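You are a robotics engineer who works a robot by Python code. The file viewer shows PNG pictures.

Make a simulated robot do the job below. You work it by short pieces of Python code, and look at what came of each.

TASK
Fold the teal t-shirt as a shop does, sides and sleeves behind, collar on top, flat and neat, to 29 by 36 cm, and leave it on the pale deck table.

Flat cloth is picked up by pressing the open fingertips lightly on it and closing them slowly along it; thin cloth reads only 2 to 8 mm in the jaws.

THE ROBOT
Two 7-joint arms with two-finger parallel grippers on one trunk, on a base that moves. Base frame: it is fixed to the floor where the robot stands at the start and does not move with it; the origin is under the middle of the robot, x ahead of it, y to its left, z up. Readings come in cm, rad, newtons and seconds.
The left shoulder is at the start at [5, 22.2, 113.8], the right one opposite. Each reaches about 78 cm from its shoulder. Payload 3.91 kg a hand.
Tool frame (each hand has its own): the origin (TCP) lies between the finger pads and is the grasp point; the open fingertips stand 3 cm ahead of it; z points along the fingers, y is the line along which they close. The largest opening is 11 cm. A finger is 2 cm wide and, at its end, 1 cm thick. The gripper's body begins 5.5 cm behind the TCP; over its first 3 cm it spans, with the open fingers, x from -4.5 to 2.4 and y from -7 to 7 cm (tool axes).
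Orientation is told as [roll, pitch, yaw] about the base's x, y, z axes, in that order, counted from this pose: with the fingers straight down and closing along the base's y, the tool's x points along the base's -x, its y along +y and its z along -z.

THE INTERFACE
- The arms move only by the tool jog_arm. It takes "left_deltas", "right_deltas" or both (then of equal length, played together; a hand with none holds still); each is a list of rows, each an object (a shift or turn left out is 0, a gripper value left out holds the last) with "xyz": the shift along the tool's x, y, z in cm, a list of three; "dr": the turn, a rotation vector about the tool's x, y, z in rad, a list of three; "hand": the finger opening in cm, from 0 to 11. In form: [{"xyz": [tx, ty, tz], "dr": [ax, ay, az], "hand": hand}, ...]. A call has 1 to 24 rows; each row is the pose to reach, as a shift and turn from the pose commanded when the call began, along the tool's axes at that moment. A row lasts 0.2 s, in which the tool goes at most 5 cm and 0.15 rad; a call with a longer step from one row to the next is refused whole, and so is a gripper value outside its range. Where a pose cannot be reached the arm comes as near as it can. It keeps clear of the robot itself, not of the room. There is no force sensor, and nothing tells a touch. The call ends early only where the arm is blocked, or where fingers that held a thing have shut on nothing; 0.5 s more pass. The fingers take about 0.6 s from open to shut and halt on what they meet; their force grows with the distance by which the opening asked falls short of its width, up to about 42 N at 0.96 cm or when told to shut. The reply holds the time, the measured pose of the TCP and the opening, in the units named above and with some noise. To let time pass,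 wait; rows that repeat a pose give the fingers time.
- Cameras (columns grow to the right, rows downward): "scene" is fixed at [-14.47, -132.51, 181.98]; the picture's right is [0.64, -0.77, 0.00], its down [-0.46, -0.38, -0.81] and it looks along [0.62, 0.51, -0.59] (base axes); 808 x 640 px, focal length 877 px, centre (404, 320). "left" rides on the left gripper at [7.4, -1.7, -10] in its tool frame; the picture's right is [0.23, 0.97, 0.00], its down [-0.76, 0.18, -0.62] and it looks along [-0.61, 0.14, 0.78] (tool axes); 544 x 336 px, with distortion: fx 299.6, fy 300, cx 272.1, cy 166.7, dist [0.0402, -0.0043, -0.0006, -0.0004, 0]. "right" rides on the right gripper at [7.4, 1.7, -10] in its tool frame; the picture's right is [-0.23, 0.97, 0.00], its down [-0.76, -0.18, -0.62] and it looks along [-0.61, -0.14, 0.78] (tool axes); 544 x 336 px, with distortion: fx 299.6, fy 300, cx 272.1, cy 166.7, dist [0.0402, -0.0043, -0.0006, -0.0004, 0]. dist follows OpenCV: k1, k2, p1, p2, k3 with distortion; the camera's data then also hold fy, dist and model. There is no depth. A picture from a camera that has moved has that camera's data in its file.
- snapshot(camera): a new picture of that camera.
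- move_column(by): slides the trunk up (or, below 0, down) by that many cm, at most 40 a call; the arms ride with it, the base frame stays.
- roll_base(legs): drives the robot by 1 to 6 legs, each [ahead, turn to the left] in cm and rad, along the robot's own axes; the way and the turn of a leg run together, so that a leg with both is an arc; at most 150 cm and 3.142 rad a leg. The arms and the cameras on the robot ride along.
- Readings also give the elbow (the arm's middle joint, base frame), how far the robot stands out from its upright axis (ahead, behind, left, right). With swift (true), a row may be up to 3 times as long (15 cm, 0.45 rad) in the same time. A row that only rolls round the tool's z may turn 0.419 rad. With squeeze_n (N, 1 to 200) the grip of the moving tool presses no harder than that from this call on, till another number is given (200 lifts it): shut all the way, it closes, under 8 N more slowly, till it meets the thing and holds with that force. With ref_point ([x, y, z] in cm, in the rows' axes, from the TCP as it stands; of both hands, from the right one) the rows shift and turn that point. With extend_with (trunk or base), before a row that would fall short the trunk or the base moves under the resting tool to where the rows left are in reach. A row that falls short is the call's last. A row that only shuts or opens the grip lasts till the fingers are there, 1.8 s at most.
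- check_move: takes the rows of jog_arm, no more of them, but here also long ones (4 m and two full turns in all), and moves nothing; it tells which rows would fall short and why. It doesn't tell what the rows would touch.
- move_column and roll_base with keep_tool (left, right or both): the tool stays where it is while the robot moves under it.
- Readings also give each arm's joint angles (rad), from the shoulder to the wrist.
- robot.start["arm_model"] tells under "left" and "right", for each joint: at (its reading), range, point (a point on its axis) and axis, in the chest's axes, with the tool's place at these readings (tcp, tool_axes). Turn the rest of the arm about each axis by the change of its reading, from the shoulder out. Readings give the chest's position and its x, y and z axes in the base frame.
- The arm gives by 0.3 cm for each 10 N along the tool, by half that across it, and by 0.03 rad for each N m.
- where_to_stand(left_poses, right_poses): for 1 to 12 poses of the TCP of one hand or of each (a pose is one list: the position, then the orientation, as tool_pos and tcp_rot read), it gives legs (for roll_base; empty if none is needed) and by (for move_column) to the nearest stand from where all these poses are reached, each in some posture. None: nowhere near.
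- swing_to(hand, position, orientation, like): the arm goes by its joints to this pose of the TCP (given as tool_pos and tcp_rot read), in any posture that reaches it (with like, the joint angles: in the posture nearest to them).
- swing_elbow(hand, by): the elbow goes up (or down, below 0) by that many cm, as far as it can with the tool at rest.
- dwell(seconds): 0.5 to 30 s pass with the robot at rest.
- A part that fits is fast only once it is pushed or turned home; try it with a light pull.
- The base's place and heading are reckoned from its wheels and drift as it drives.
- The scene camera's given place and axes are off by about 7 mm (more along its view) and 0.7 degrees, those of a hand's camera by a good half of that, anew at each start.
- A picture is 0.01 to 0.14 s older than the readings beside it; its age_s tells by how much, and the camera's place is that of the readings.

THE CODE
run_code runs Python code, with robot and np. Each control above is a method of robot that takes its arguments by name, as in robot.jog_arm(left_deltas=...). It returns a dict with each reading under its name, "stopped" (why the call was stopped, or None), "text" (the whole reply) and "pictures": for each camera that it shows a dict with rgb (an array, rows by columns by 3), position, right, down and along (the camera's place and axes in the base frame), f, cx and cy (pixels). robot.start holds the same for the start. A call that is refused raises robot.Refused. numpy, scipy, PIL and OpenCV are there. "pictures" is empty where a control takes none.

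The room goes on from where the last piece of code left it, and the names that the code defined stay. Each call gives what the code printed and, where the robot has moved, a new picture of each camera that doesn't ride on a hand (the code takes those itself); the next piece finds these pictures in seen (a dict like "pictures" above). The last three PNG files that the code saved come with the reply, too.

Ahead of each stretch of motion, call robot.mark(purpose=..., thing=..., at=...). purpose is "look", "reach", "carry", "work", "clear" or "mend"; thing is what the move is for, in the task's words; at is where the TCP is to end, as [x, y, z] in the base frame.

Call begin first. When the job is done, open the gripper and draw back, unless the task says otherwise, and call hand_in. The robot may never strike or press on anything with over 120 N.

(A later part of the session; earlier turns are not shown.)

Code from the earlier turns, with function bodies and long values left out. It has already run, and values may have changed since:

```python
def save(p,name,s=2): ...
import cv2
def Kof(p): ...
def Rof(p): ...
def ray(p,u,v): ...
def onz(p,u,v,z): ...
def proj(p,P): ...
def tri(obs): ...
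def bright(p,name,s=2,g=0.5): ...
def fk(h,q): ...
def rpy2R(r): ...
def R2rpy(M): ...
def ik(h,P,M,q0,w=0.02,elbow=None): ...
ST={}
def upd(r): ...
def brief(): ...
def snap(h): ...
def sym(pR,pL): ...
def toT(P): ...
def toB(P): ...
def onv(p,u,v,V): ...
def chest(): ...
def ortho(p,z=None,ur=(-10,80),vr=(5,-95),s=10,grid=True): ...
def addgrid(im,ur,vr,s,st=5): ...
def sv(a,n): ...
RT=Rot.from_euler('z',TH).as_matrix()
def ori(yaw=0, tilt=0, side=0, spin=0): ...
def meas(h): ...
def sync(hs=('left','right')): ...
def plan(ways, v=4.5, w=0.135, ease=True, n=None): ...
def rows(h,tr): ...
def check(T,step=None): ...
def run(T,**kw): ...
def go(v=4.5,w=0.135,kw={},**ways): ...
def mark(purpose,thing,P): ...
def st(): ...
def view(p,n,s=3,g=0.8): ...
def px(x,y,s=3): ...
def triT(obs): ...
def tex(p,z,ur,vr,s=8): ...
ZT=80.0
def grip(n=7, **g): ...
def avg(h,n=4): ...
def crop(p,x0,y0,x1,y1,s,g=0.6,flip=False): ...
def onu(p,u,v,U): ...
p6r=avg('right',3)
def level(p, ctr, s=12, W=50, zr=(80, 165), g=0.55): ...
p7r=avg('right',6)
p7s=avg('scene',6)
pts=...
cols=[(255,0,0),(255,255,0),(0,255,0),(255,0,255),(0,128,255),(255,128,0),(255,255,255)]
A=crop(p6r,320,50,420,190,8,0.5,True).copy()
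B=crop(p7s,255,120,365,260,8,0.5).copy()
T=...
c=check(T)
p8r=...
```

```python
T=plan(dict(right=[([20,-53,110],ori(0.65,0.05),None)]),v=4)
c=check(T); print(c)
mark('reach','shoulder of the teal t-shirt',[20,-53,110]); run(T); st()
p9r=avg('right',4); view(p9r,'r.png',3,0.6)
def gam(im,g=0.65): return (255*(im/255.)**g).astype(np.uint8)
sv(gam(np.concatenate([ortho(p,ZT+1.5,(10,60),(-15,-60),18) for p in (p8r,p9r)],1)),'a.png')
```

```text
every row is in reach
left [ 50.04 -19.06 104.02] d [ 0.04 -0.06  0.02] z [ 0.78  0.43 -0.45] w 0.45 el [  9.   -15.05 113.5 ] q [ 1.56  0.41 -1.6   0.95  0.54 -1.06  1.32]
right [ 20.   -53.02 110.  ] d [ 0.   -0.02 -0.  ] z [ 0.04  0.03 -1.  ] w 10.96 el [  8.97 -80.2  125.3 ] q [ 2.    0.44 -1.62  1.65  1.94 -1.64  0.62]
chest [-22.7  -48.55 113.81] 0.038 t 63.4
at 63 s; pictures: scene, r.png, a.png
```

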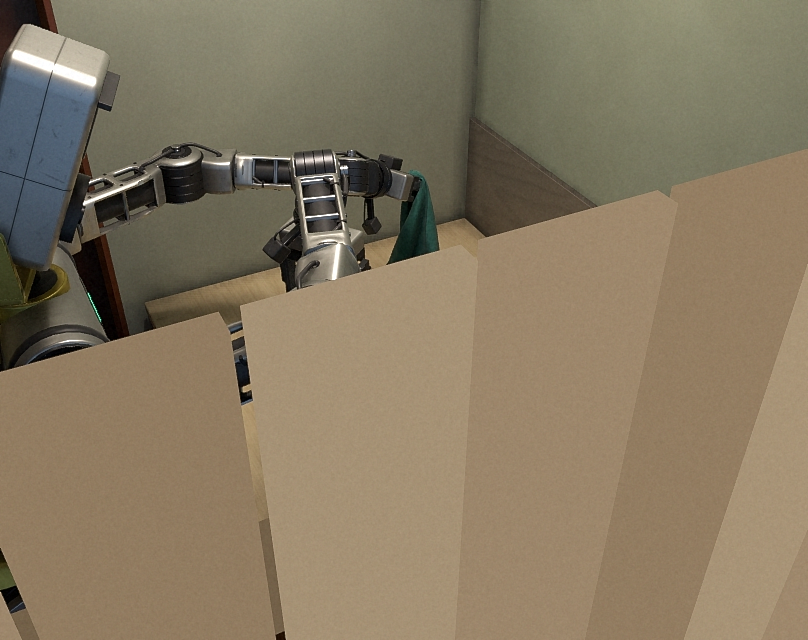

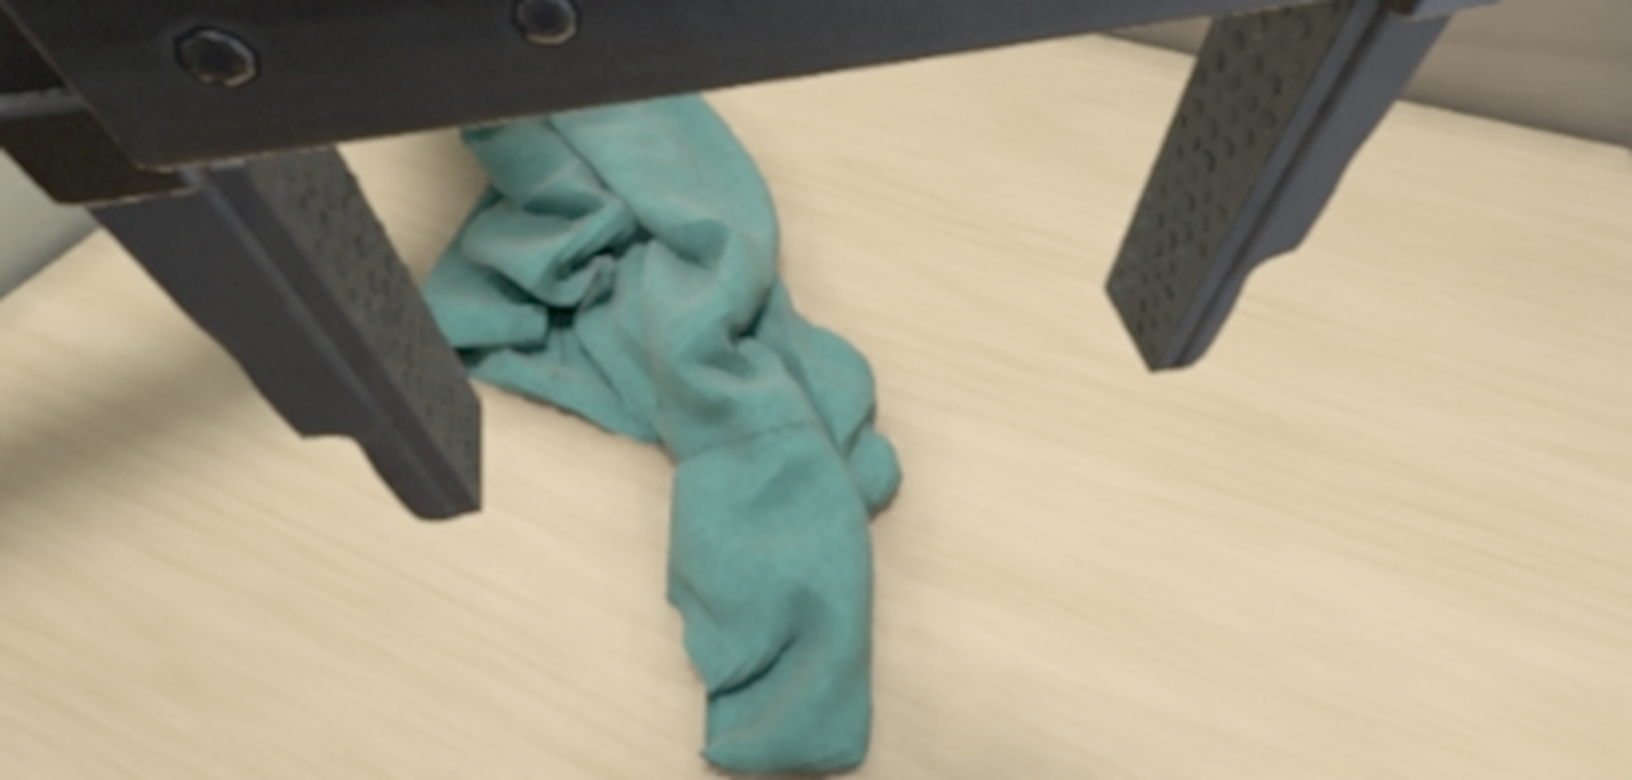

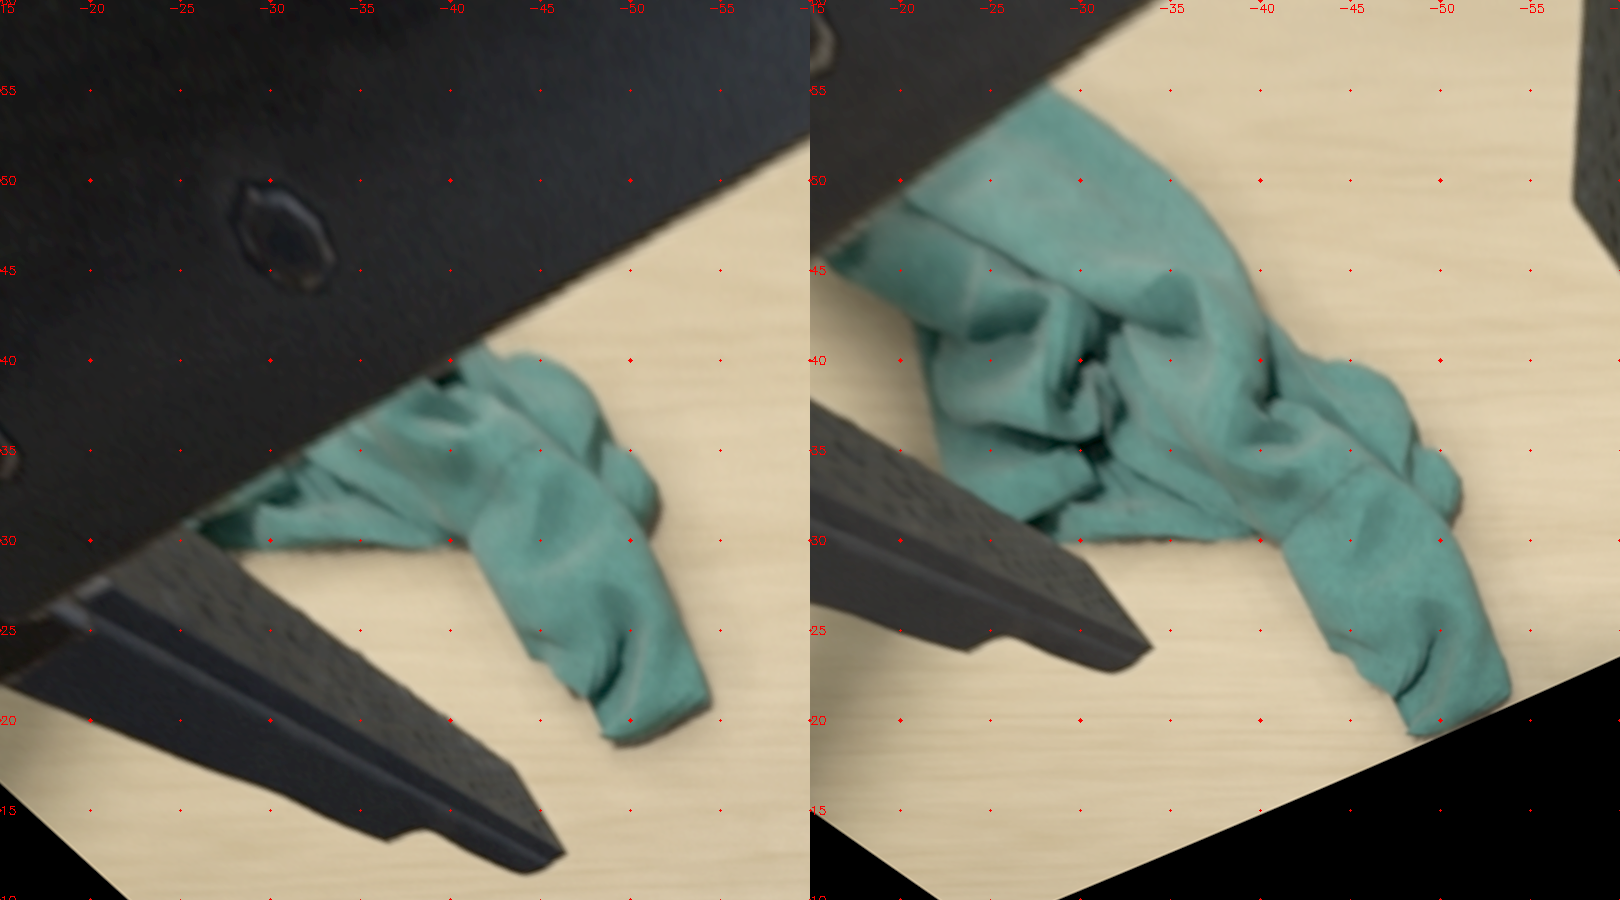

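```python
def pinch(h,P,M,w0=6.,n=8,others=None):
    # close slowly along the table: tiny drift keeps the rows short
    P=np.array(P,float); gs=list(np.linspace(w0,0,n+1)[1:])+[0,0]
    return [(P+np.array([0,0,0.012*(i%2)]),M,float(g)) for i,g in enumerate(gs)]
def predict(h,tr):
    cp,cR=chest(); q=np.array(ST[h+'_joint angles']); els=[]
    for P,M,_ in tr:
        q,e,el=ik(h,cR.T@(toB(P)-cp),cR.T@RT@M,q,w=0.3); els.append(toT(cp+cR@el))
    return np.array(els),q
M=ori(0.5); G=[21.5,-50.6,82.95]
T=plan(dict(right=[([21.2,-50.8,90],M,8),([21.5,-50.6,84.5],M,7.5),(G,M,7.5)]),v=[4.5,3,1])
print(predict('right',T['right'])[0][-1])
T['right']+=pinch('right',G,M,7.5)
print(len(T['right']),check(T))
mark('reach','sleeve of the teal t-shirt',G); run(T); st()
view(snap('right'),'r.png',2,0.5)
```

```text
[ 12.5  -76.03 112.24]
20 every row is in reach
left [ 50.04 -19.04 104.02] d [ 0.04 -0.04  0.02] z [ 0.78  0.43 -0.45] w 0.45 el [  9.01 -15.05 113.4 ] q [ 1.57  0.41 -1.6   0.95  0.54 -1.06  1.32]
right [ 21.54 -50.64  82.95] d [ 0.04 -0.04 -0.01] z [-0.  0. -1.] w 0.45 el [ 12.55 -76.02 112.5 ] q [ 1.56  0.29 -1.94  1.54  1.57 -1.2   0.8 ]
chest [-22.7  -48.55 113.62] 0.038 t 73.5
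at 74 s; pictures: scene, r.png
```

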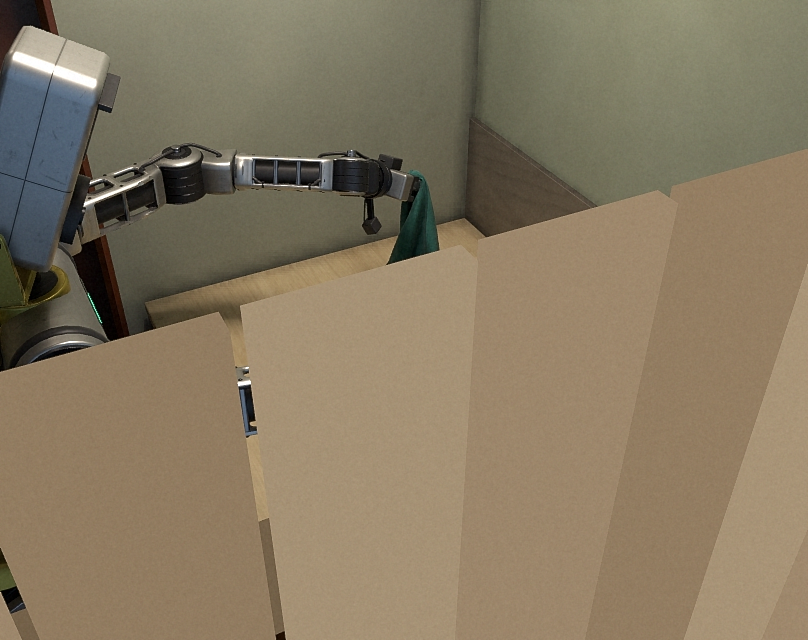

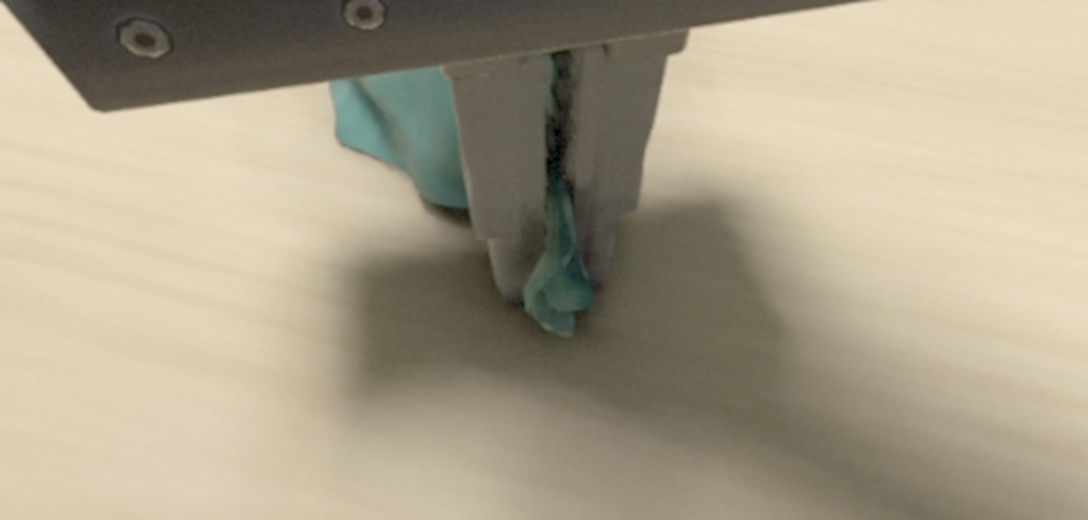

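```python
def clear(T,verbose=True):
    ok=True
    for h in T:
        els,q=predict(h,T[h])
        if h=='left':
            # wall v>1 for u>-5, door v>10
            d=np.where(els[:,0]>-5,1-els[:,1],np.minimum(10-els[:,1],np.hypot(els[:,0]+5,np.minimum(els[:,1]-1,0))))-6.5
        else:
            d=np.minimum(np.hypot(np.maximum(els[:,1]+88.5,0),np.maximum(els[:,2]-103,0)),els[:,1]+114)-6.5
        d=np.minimum(d,els[:,2]-86.5); i=int(np.argmin(d))
        if verbose: print(h,'elbow clearance %.1f at row %d'%(d[i],i),els[i],'end',els[-1],q)
        ok&=d[i]>1
    return ok
T1=plan(dict(left=[([42,-19,116],ori(0.5,1.2),0),([30,-18,124],ori(0.5,1.25),0)],right=[([19,-60,104],ori(0.3,0.3),0),([18,-80,124],ori(-0.2,1.0),0)]),v=4.5,w=0.13)
print(len(T1['left']),check(T1)); clear(T1)
```

```text
14 every row is in reach
left elbow clearance -2.0 at row 13 [ -0.72  -3.53 121.22] end [ -0.72  -3.53 121.22] [ 1.94  0.89 -1.46  1.93  0.68 -1.65  1.3 ]
right elbow clearance 8.7 at row 13 [ -9.86 -98.82 120.1 ] end [ -9.86 -98.82 120.1 ] [ 2.42  1.34 -1.59  2.25  1.33 -1.63  1.05]
at 74 s; pictures: scene
```

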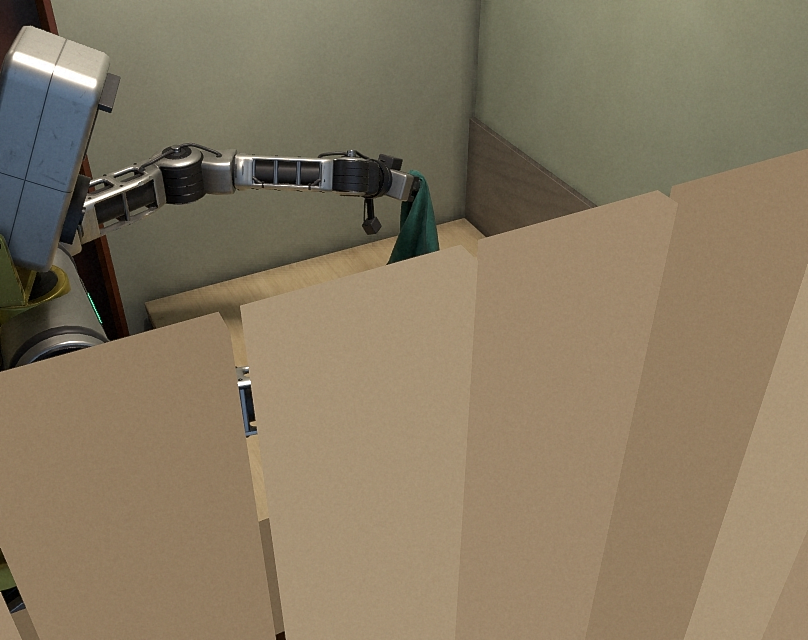

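```python
mark('work','teal t-shirt',[50,-19,104])
r=upd(robot.swing_elbow(hand='left',by=8)); st()
T1=plan(dict(left=[([42,-19,116],ori(0.5,1.15),0),([28,-18,124],ori(0.5,1.1),0)],right=[([19,-60,104],ori(0.3,0.3),0),([16,-80,124],ori(-0.2,1.0),0)]),v=4.5,w=0.13)
print(len(T1['left']),check(T1)); clear(T1)
```

```text
left [ 50.04 -19.06 104.05] d [ 0.04 -0.06  0.05] z [ 0.78  0.42 -0.45] w 0.45 el [  9.07 -18.54 121.6 ] q [ 1.9   0.27 -2.41  0.96  1.05 -0.8   1.63]
right [ 21.53 -50.65  82.94] d [ 0.03 -0.05 -0.02] z [-0.  0. -1.] w 0.45 el [ 12.51 -75.93 112.4 ] q [ 1.55  0.29 -1.94  1.54  1.57 -1.2   0.8 ]
chest [-22.71 -48.56 113.72] 0.038 t 75.0
14 every row is in reach
left elbow clearance 2.9 at row 13 [ -8.84  -7.55 134.88] end [ -8.84  -7.55 134.88] [ 2.74  0.7  -2.39  1.92  1.24 -1.23  1.54]
right elbow clearance 8.4 at row 13 [-10.66 -99.14 119.63] end [-10.66 -99.14 119.63] [ 2.44  1.38 -1.56  2.3   1.37 -1.67  1.06]
at 75 s; pictures: scene
```

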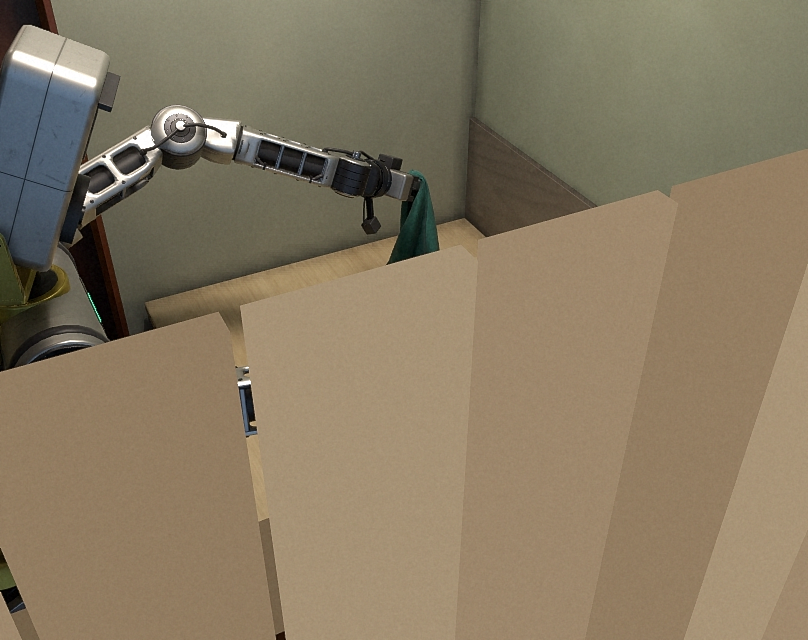

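```python
T1=plan(dict(left=[([42,-20,116],ori(0.5,1.15),0),([30,-21,124],ori(0.5,1.1),0)],right=[([19,-61,104],ori(0.3,0.3),0),([15,-82,124],ori(-0.15,0.95),0)]),v=4.5,w=0.13)
c=check(T1); print(c)
if clear(T1) and c.startswith('every'):
    mark('work','teal t-shirt',[15,-82,124]); run(T1); st()
    view(snap('right'),'r.png',2,0.5); view(snap('left'),'l.png',2,0.5); sv(crop(snap('scene'),200,50,560,340,3,0.5),'a.png')
```

```text
every row is in reach
left elbow clearance 4.8 at row 13 [ -6.41 -10.17 135.74] end [ -6.41 -10.17 135.74] [ 2.67  0.59 -2.35  1.83  1.26 -1.23  1.58]
right elbow clearance 7.8 at row 13 [-12.15 -99.71 117.98] end [-12.15 -99.71 117.98] [ 2.45  1.45 -1.52  2.27  1.45 -1.68  0.92]
left [ 30.01 -21.02 124.02] d [ 0.01 -0.02  0.02] z [ 0.78  0.42 -0.46] w 0.45 el [ -3.38  -6.98 130.9 ] q [ 2.42  0.73 -2.01  1.84  1.11 -1.45  1.49]
right [ 15.03 -82.09 124.06] d [ 0.03 -0.09  0.06] z [ 0.81 -0.12 -0.58] w 0.45 el [-12.23 -99.71 117.9 ] q [ 2.42  1.46 -1.49  2.27  1.45 -1.68  0.91]
chest [-22.69 -48.55 113.86] 0.038 t 78.5
at 80 s; pictures: scene, r.png, l.png, a.png
```

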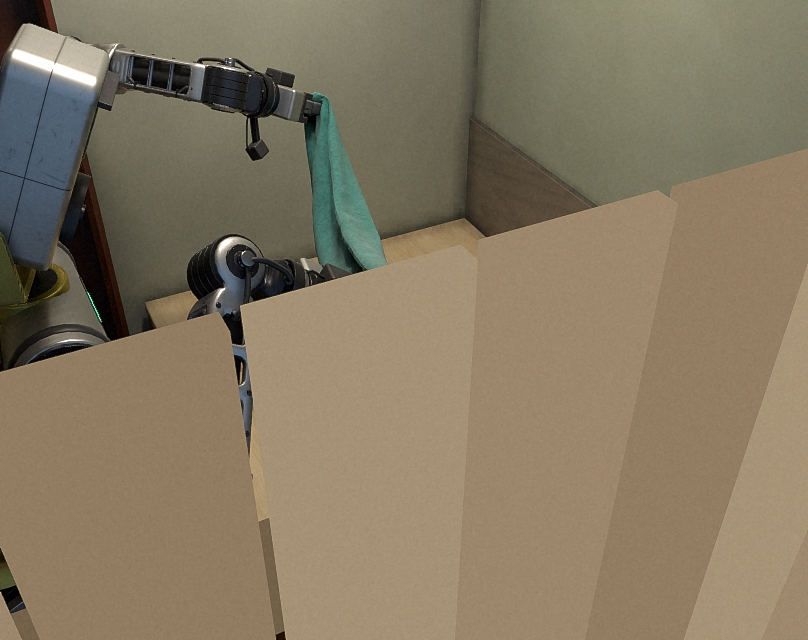

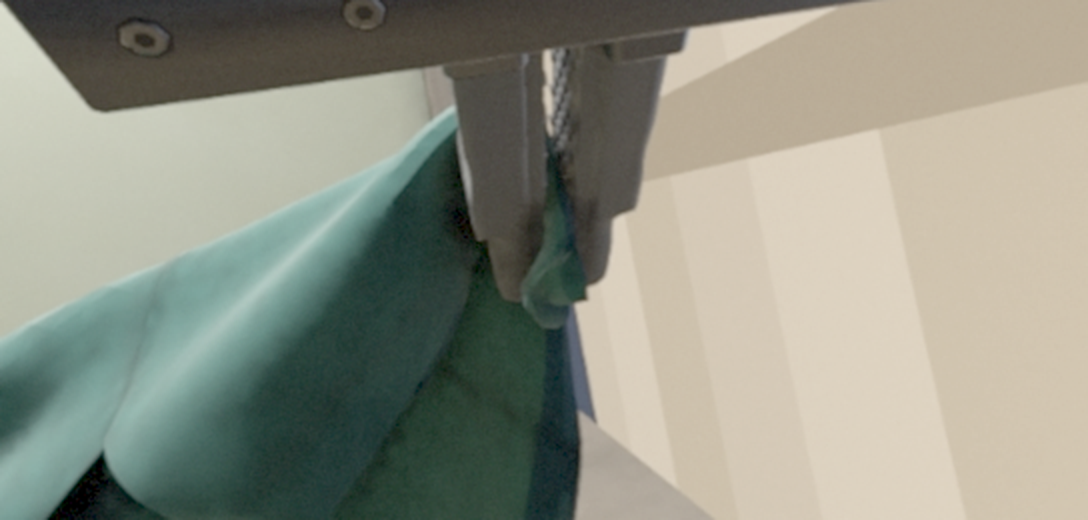

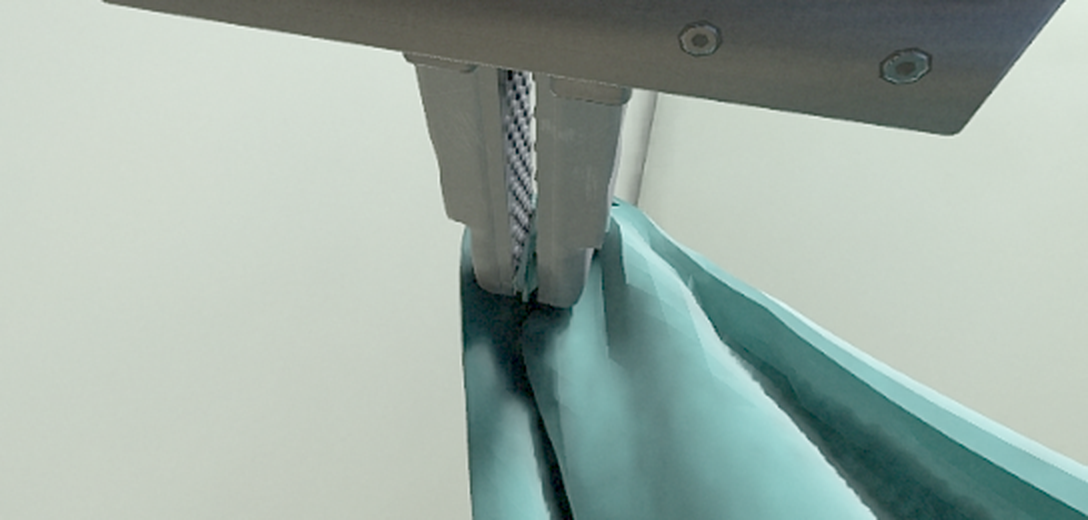

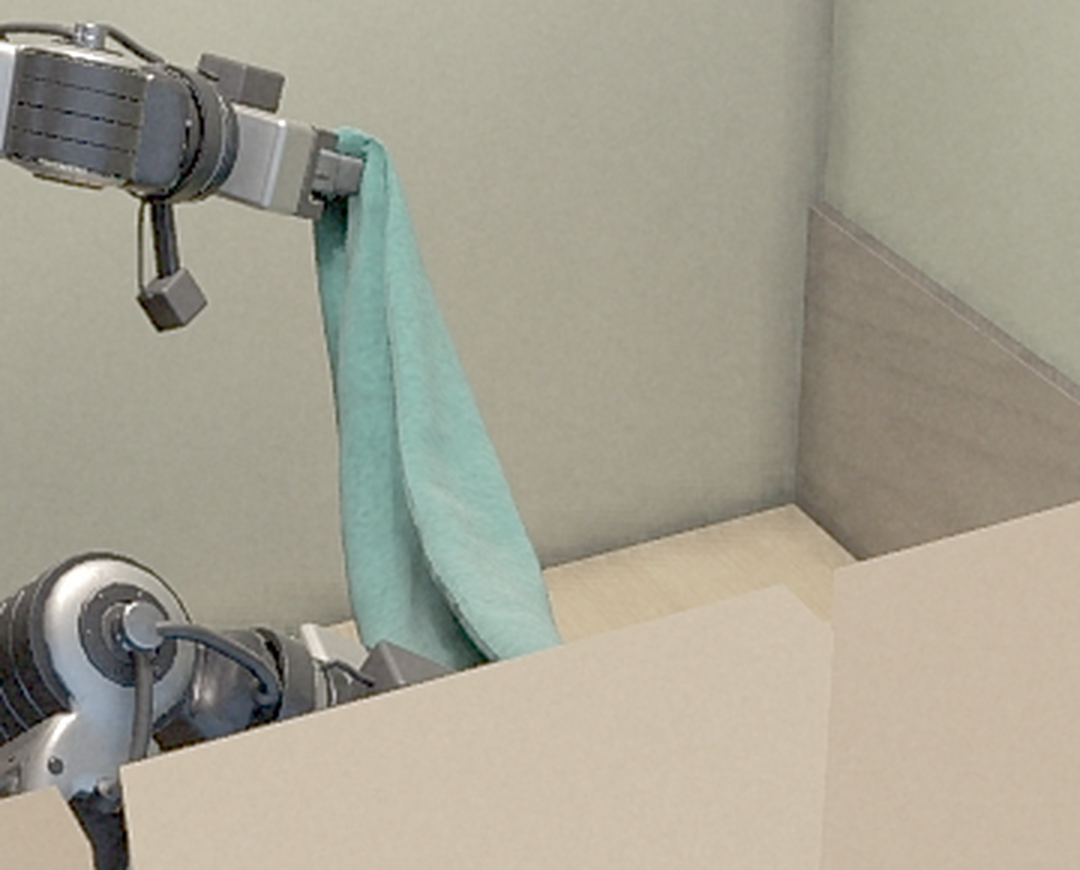

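```python
T=plan(dict(left=[([36,-17,112],ori(0.5,1.1),0),([48,-14,92],ori(0.45,1.0),0),([50,-14,86],ori(0.45,0.95),0)],right=[([23,-81,112],ori(-0.15,0.95),0),([42,-78,92],ori(-0.15,0.95),0),([47,-78,86],ori(-0.15,0.95),0)]),v=4,w=0.13)
c=check(T); print(c); clear(T)
```

```text
every row is in reach
left elbow clearance 0.5 at row 3 [ -0.66  -5.98 126.53] end [  9.61 -18.28 108.32] [ 1.42  0.28 -2.14  0.54  0.95 -0.56  1.4 ]
right elbow clearance 0.4 at row 14 [  8.08 -86.5  109.62] end [  8.08 -86.5  109.62] [ 1.43  0.67 -1.93  1.13  0.54 -0.58  1.47]
at 80 s; pictures: scene
```

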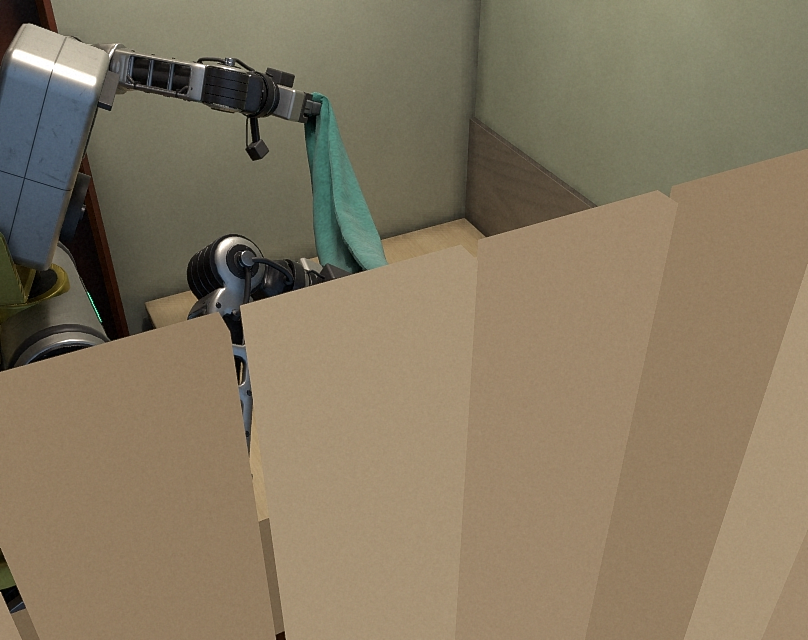

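```python
T=plan(dict(left=[([40,-20,115],ori(0.55,1.1),0),([48,-13,96],ori(0.5,0.95),0),([49,-12,89],ori(0.5,0.85),0)],right=[([27,-82,114],ori(-0.2,0.9),0),([44,-77,96],ori(-0.25,0.85),0),([49,-76,89],ori(-0.25,0.8),0)]),v=4,w=0.13)
c=check(T); print(c)
if clear(T) and c.startswith('every'):
    mark('work','teal t-shirt',[49,-76,89]); run(T); st()
    view(snap('right'),'r.png',2,0.5); view(snap('left'),'l.png',2,0.5)
```

```text
every row is in reach
left elbow clearance 2.0 at row 0 [ -2.5   -7.5  130.67] end [  9.31 -16.1  110.94] [ 1.5   0.36 -2.08  0.63  1.13 -0.67  1.21]
right elbow clearance 3.3 at row 13 [ 10.25 -82.86 110.99] end [ 10.25 -82.86 110.99] [ 1.48  0.53 -1.87  0.95  0.95 -0.74  1.14]
left [ 49.03 -12.09  88.96] d [ 0.03 -0.09 -0.04] z [ 0.66  0.36 -0.66] w 0.45 el [  9.29 -16.13 110.8 ] q [ 1.5   0.36 -2.08  0.63  1.12 -0.67  1.21]
right [ 49.   -75.96  89.01] d [0.   0.04 0.01] z [ 0.7  -0.17 -0.69] w 0.43 el [ 10.27 -82.79 111.3 ] q [ 1.5   0.53 -1.9   0.96  0.97 -0.73  1.16]
chest [-22.71 -48.55 113.76] 0.038 t 83.8
at 84 s; pictures: scene, r.png, l.png
```

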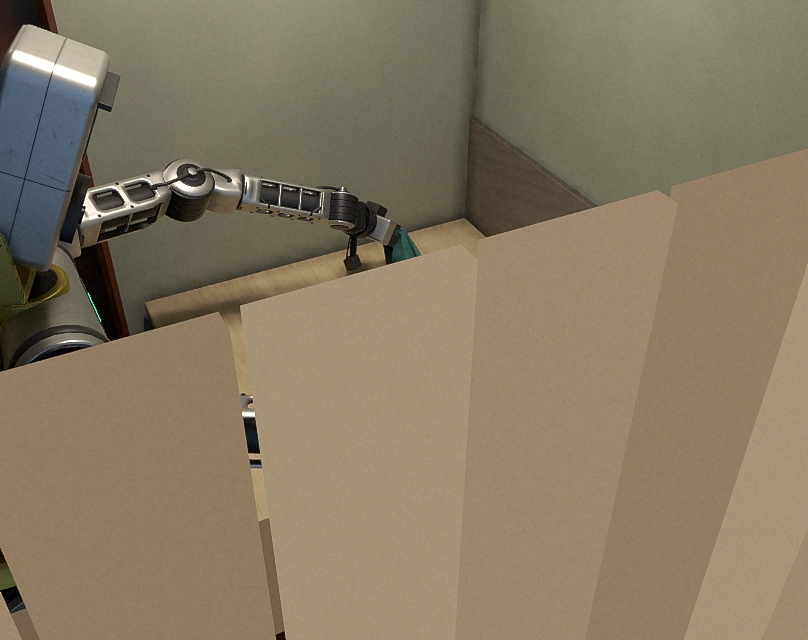

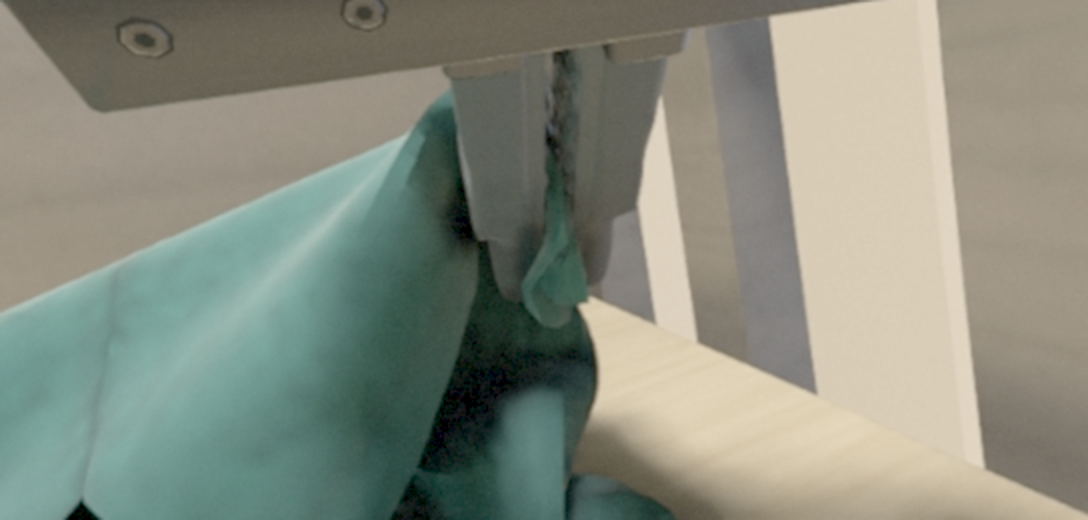

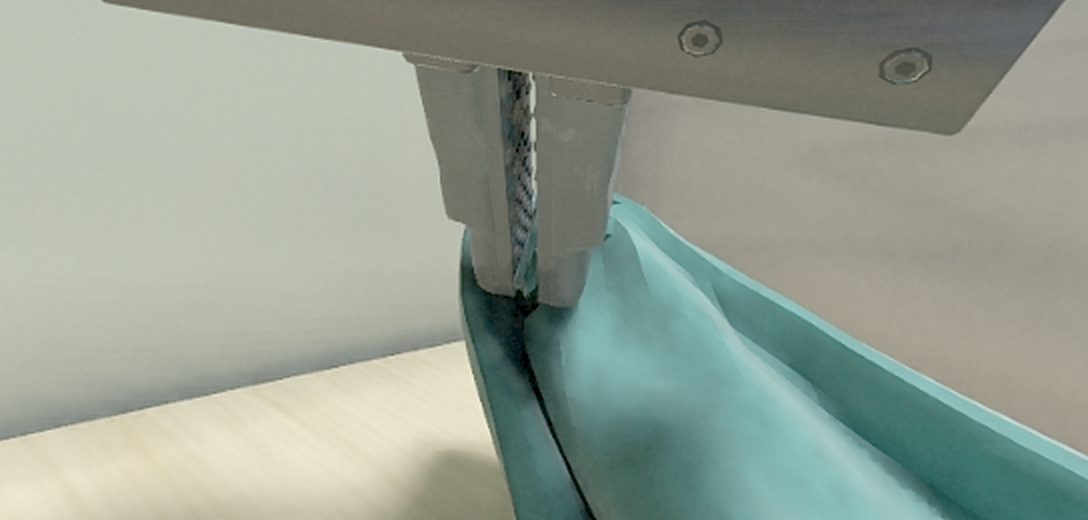

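```python
T=plan(dict(left=[([48,-12.5,86],ori(0.5,0.7),0),([48,-12.5,86.2],ori(0.5,0.68),3),([42,-16,95],ori(0.45,0.6),6),([28,-32,108],ori(0.1,0.3),11),([18,-40,116],ori(-0.1,0.0),11)]),v=[3,0.1,3.5,4.5,4.5],w=0.13)
c=check(T); print(len(T['left']),c)
if clear(T) and c.startswith('every'):
    mark('clear','teal t-shirt',[18,-40,116]); run(T); st()
    pA=avg('left',3); view(pA,'l.png',3,0.7); sv(gam(ortho(pA,ZT+1,(10,70),(0,-88),16),0.75),'a.png')
```

```text
17 every row is in reach
left elbow clearance 3.2 at row 9 [  4.38  -8.67 121.12] end [  4.56 -15.18 128.96] [ 2.15  0.41 -1.63  1.55  2.1  -1.75  1.04]
left [ 17.96 -40.04 116.05] d [-0.04 -0.04  0.05] z [ 0. -0. -1.] w 10.94 el [  4.26 -15.24 129.6 ] q [ 2.17  0.41 -1.67  1.56  2.12 -1.72  1.03]
right [ 49.   -75.94  89.03] d [0.   0.06 0.03] z [ 0.7  -0.17 -0.69] w 0.43 el [ 10.27 -82.79 111.3 ] q [ 1.5   0.53 -1.9   0.95  0.97 -0.73  1.16]
chest [-22.71 -48.54 113.84] 0.038 t 88.0
at 88 s; pictures: scene, l.png, a.png
```

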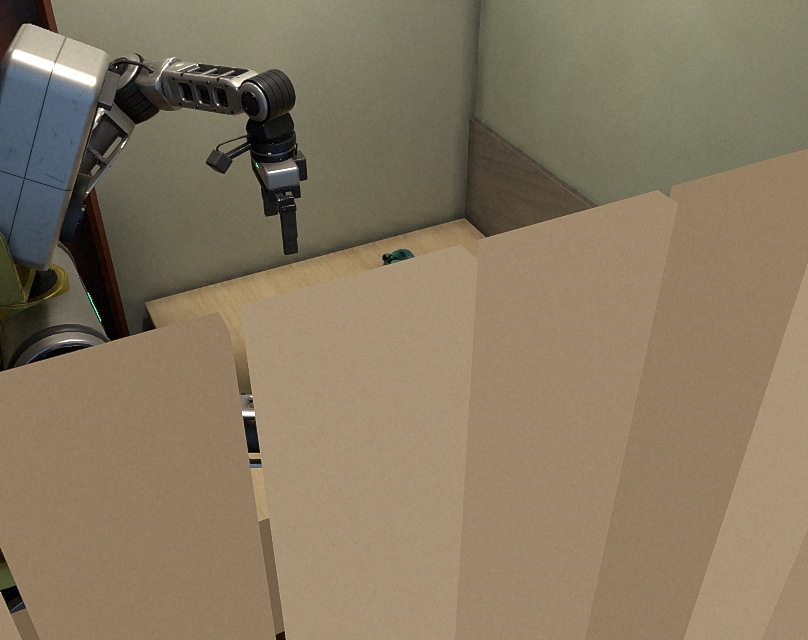

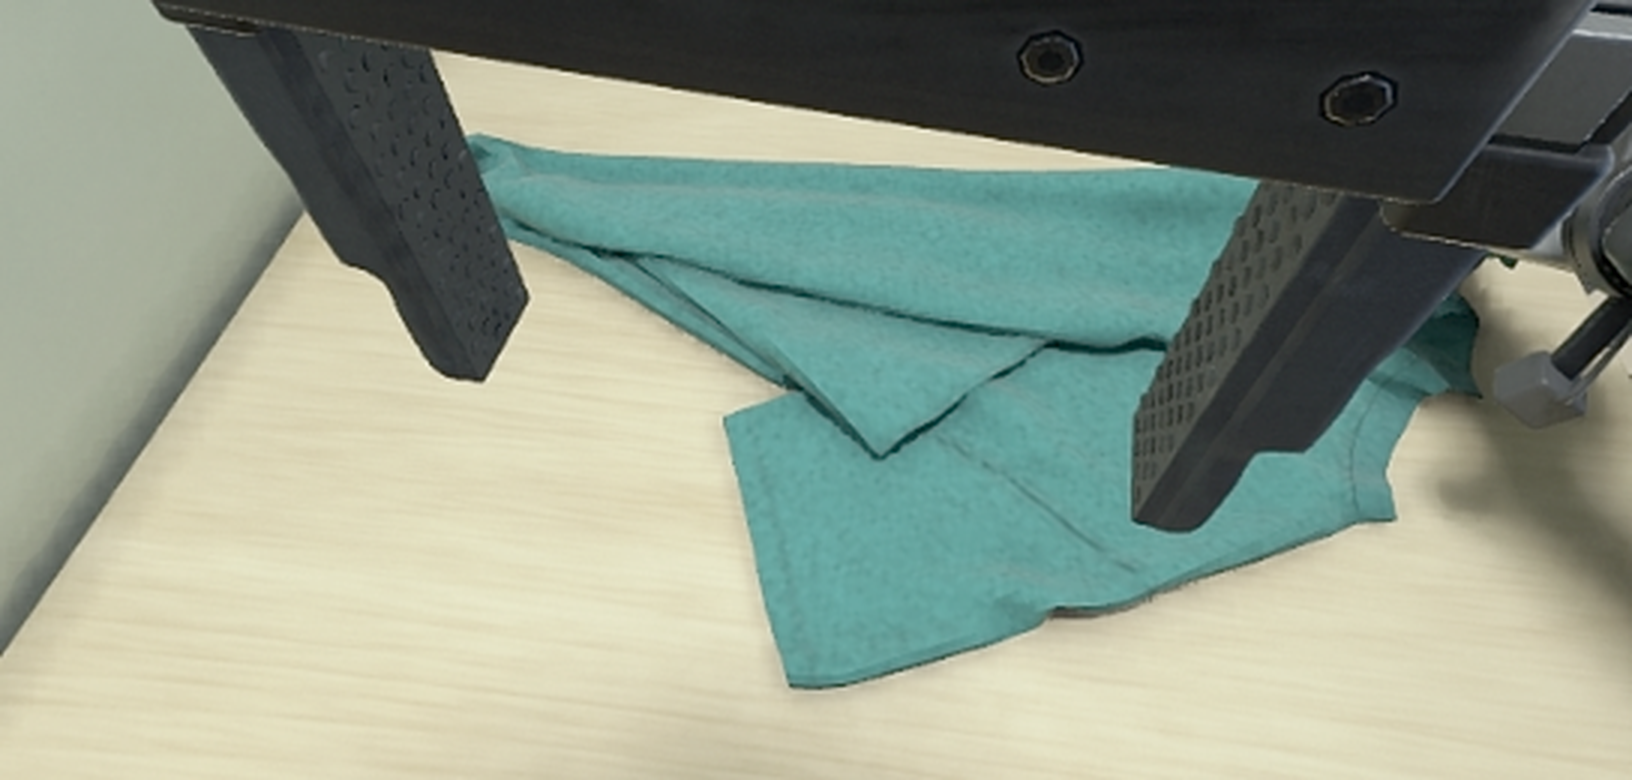

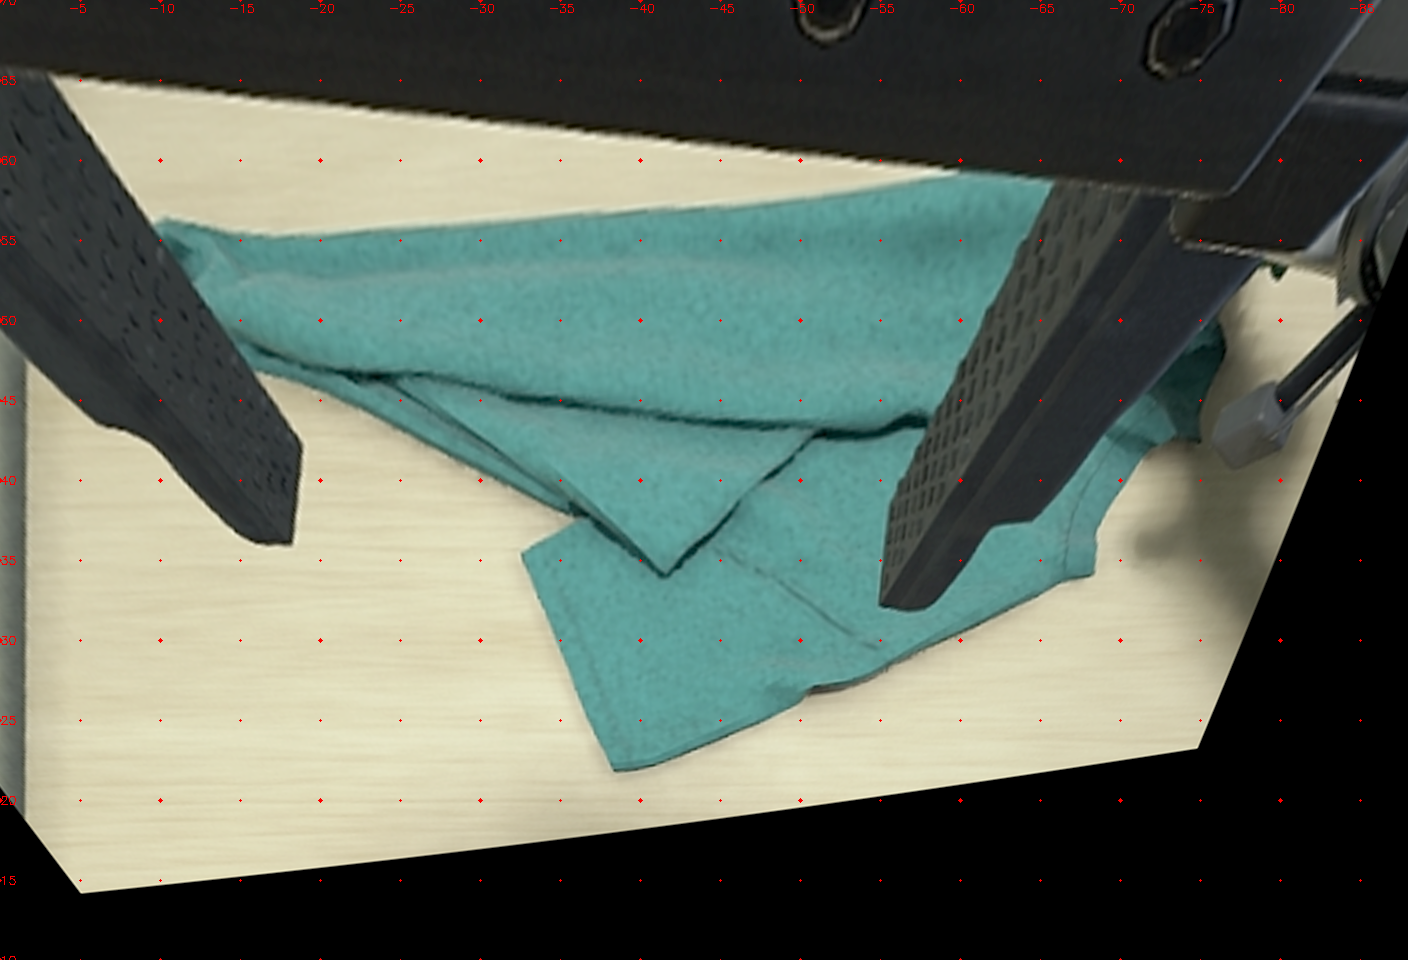

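```python
T=plan(dict(left=[([20,-38,115],ori(-0.05,0.0),11),([21,-37,114],ori(0,0.03),11),([27,-29,110],ori(0.15,0.15),10),([34,-21,104],ori(0.3,0.25),9),([39,-17,99],ori(0.35,0.3),8)],
            right=[([48,-75,86],ori(-0.2,0.7),0),([48,-75,86.2],ori(-0.2,0.68),3),([43,-71,97],ori(-0.2,0.55),6),([34,-58,103],ori(-0.15,0.25),8),([28,-45,100],ori(-0.1,0.0),8)]),v=[3,2,3.5,4.5,4.5],w=0.13)
c=check(T); print(len(T['left']),c)
if clear(T) and c.startswith('every'):
    mark('reach','hem corners of the teal t-shirt',[28,-45,100]); run(T); st()
    pBl=avg('left',3); pBr=avg('right',3); view(pBl,'l.png',3,0.7); view(pBr,'r.png',2,0.7); sv(gam(np.concatenate([ortho(pBl,ZT+1,(38,68),(0,-30),25),ortho(pBr,ZT+1,(25,55),(-28,-58),25)],1),0.75),'a.png')
```

```text
15 every row is in reach
left elbow clearance 3.2 at row 9 [  3.76  -8.66 122.93] end [  6.19 -10.48 119.16] [ 1.8   0.57 -1.93  1.03  1.65 -1.26  0.76]
right elbow clearance 3.1 at row 1 [ 10.48 -82.05 110.09] end [ 12.63 -69.44 118.68] [ 1.74  0.07 -1.67  1.12  1.76 -1.57  1.18]
left [ 38.98 -17.    98.99] d [-0.02  0.   -0.01] z [ 0.28  0.1  -0.96] w 7.96 el [  6.16 -10.52 119.1 ] q [ 1.81  0.57 -1.93  1.03  1.65 -1.26  0.75]
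right [ 27.95 -44.94  99.98] d [-0.05  0.06 -0.02] z [ 0. -0. -1.] w 7.99 el [ 12.46 -69.35 119.2 ] q [ 1.76  0.07 -1.71  1.12  1.79 -1.55  1.18]
chest [-22.71 -48.56 113.7 ] 0.038 t 91.5
at 91 s; pictures: scene, l.png, r.png, a.png
```

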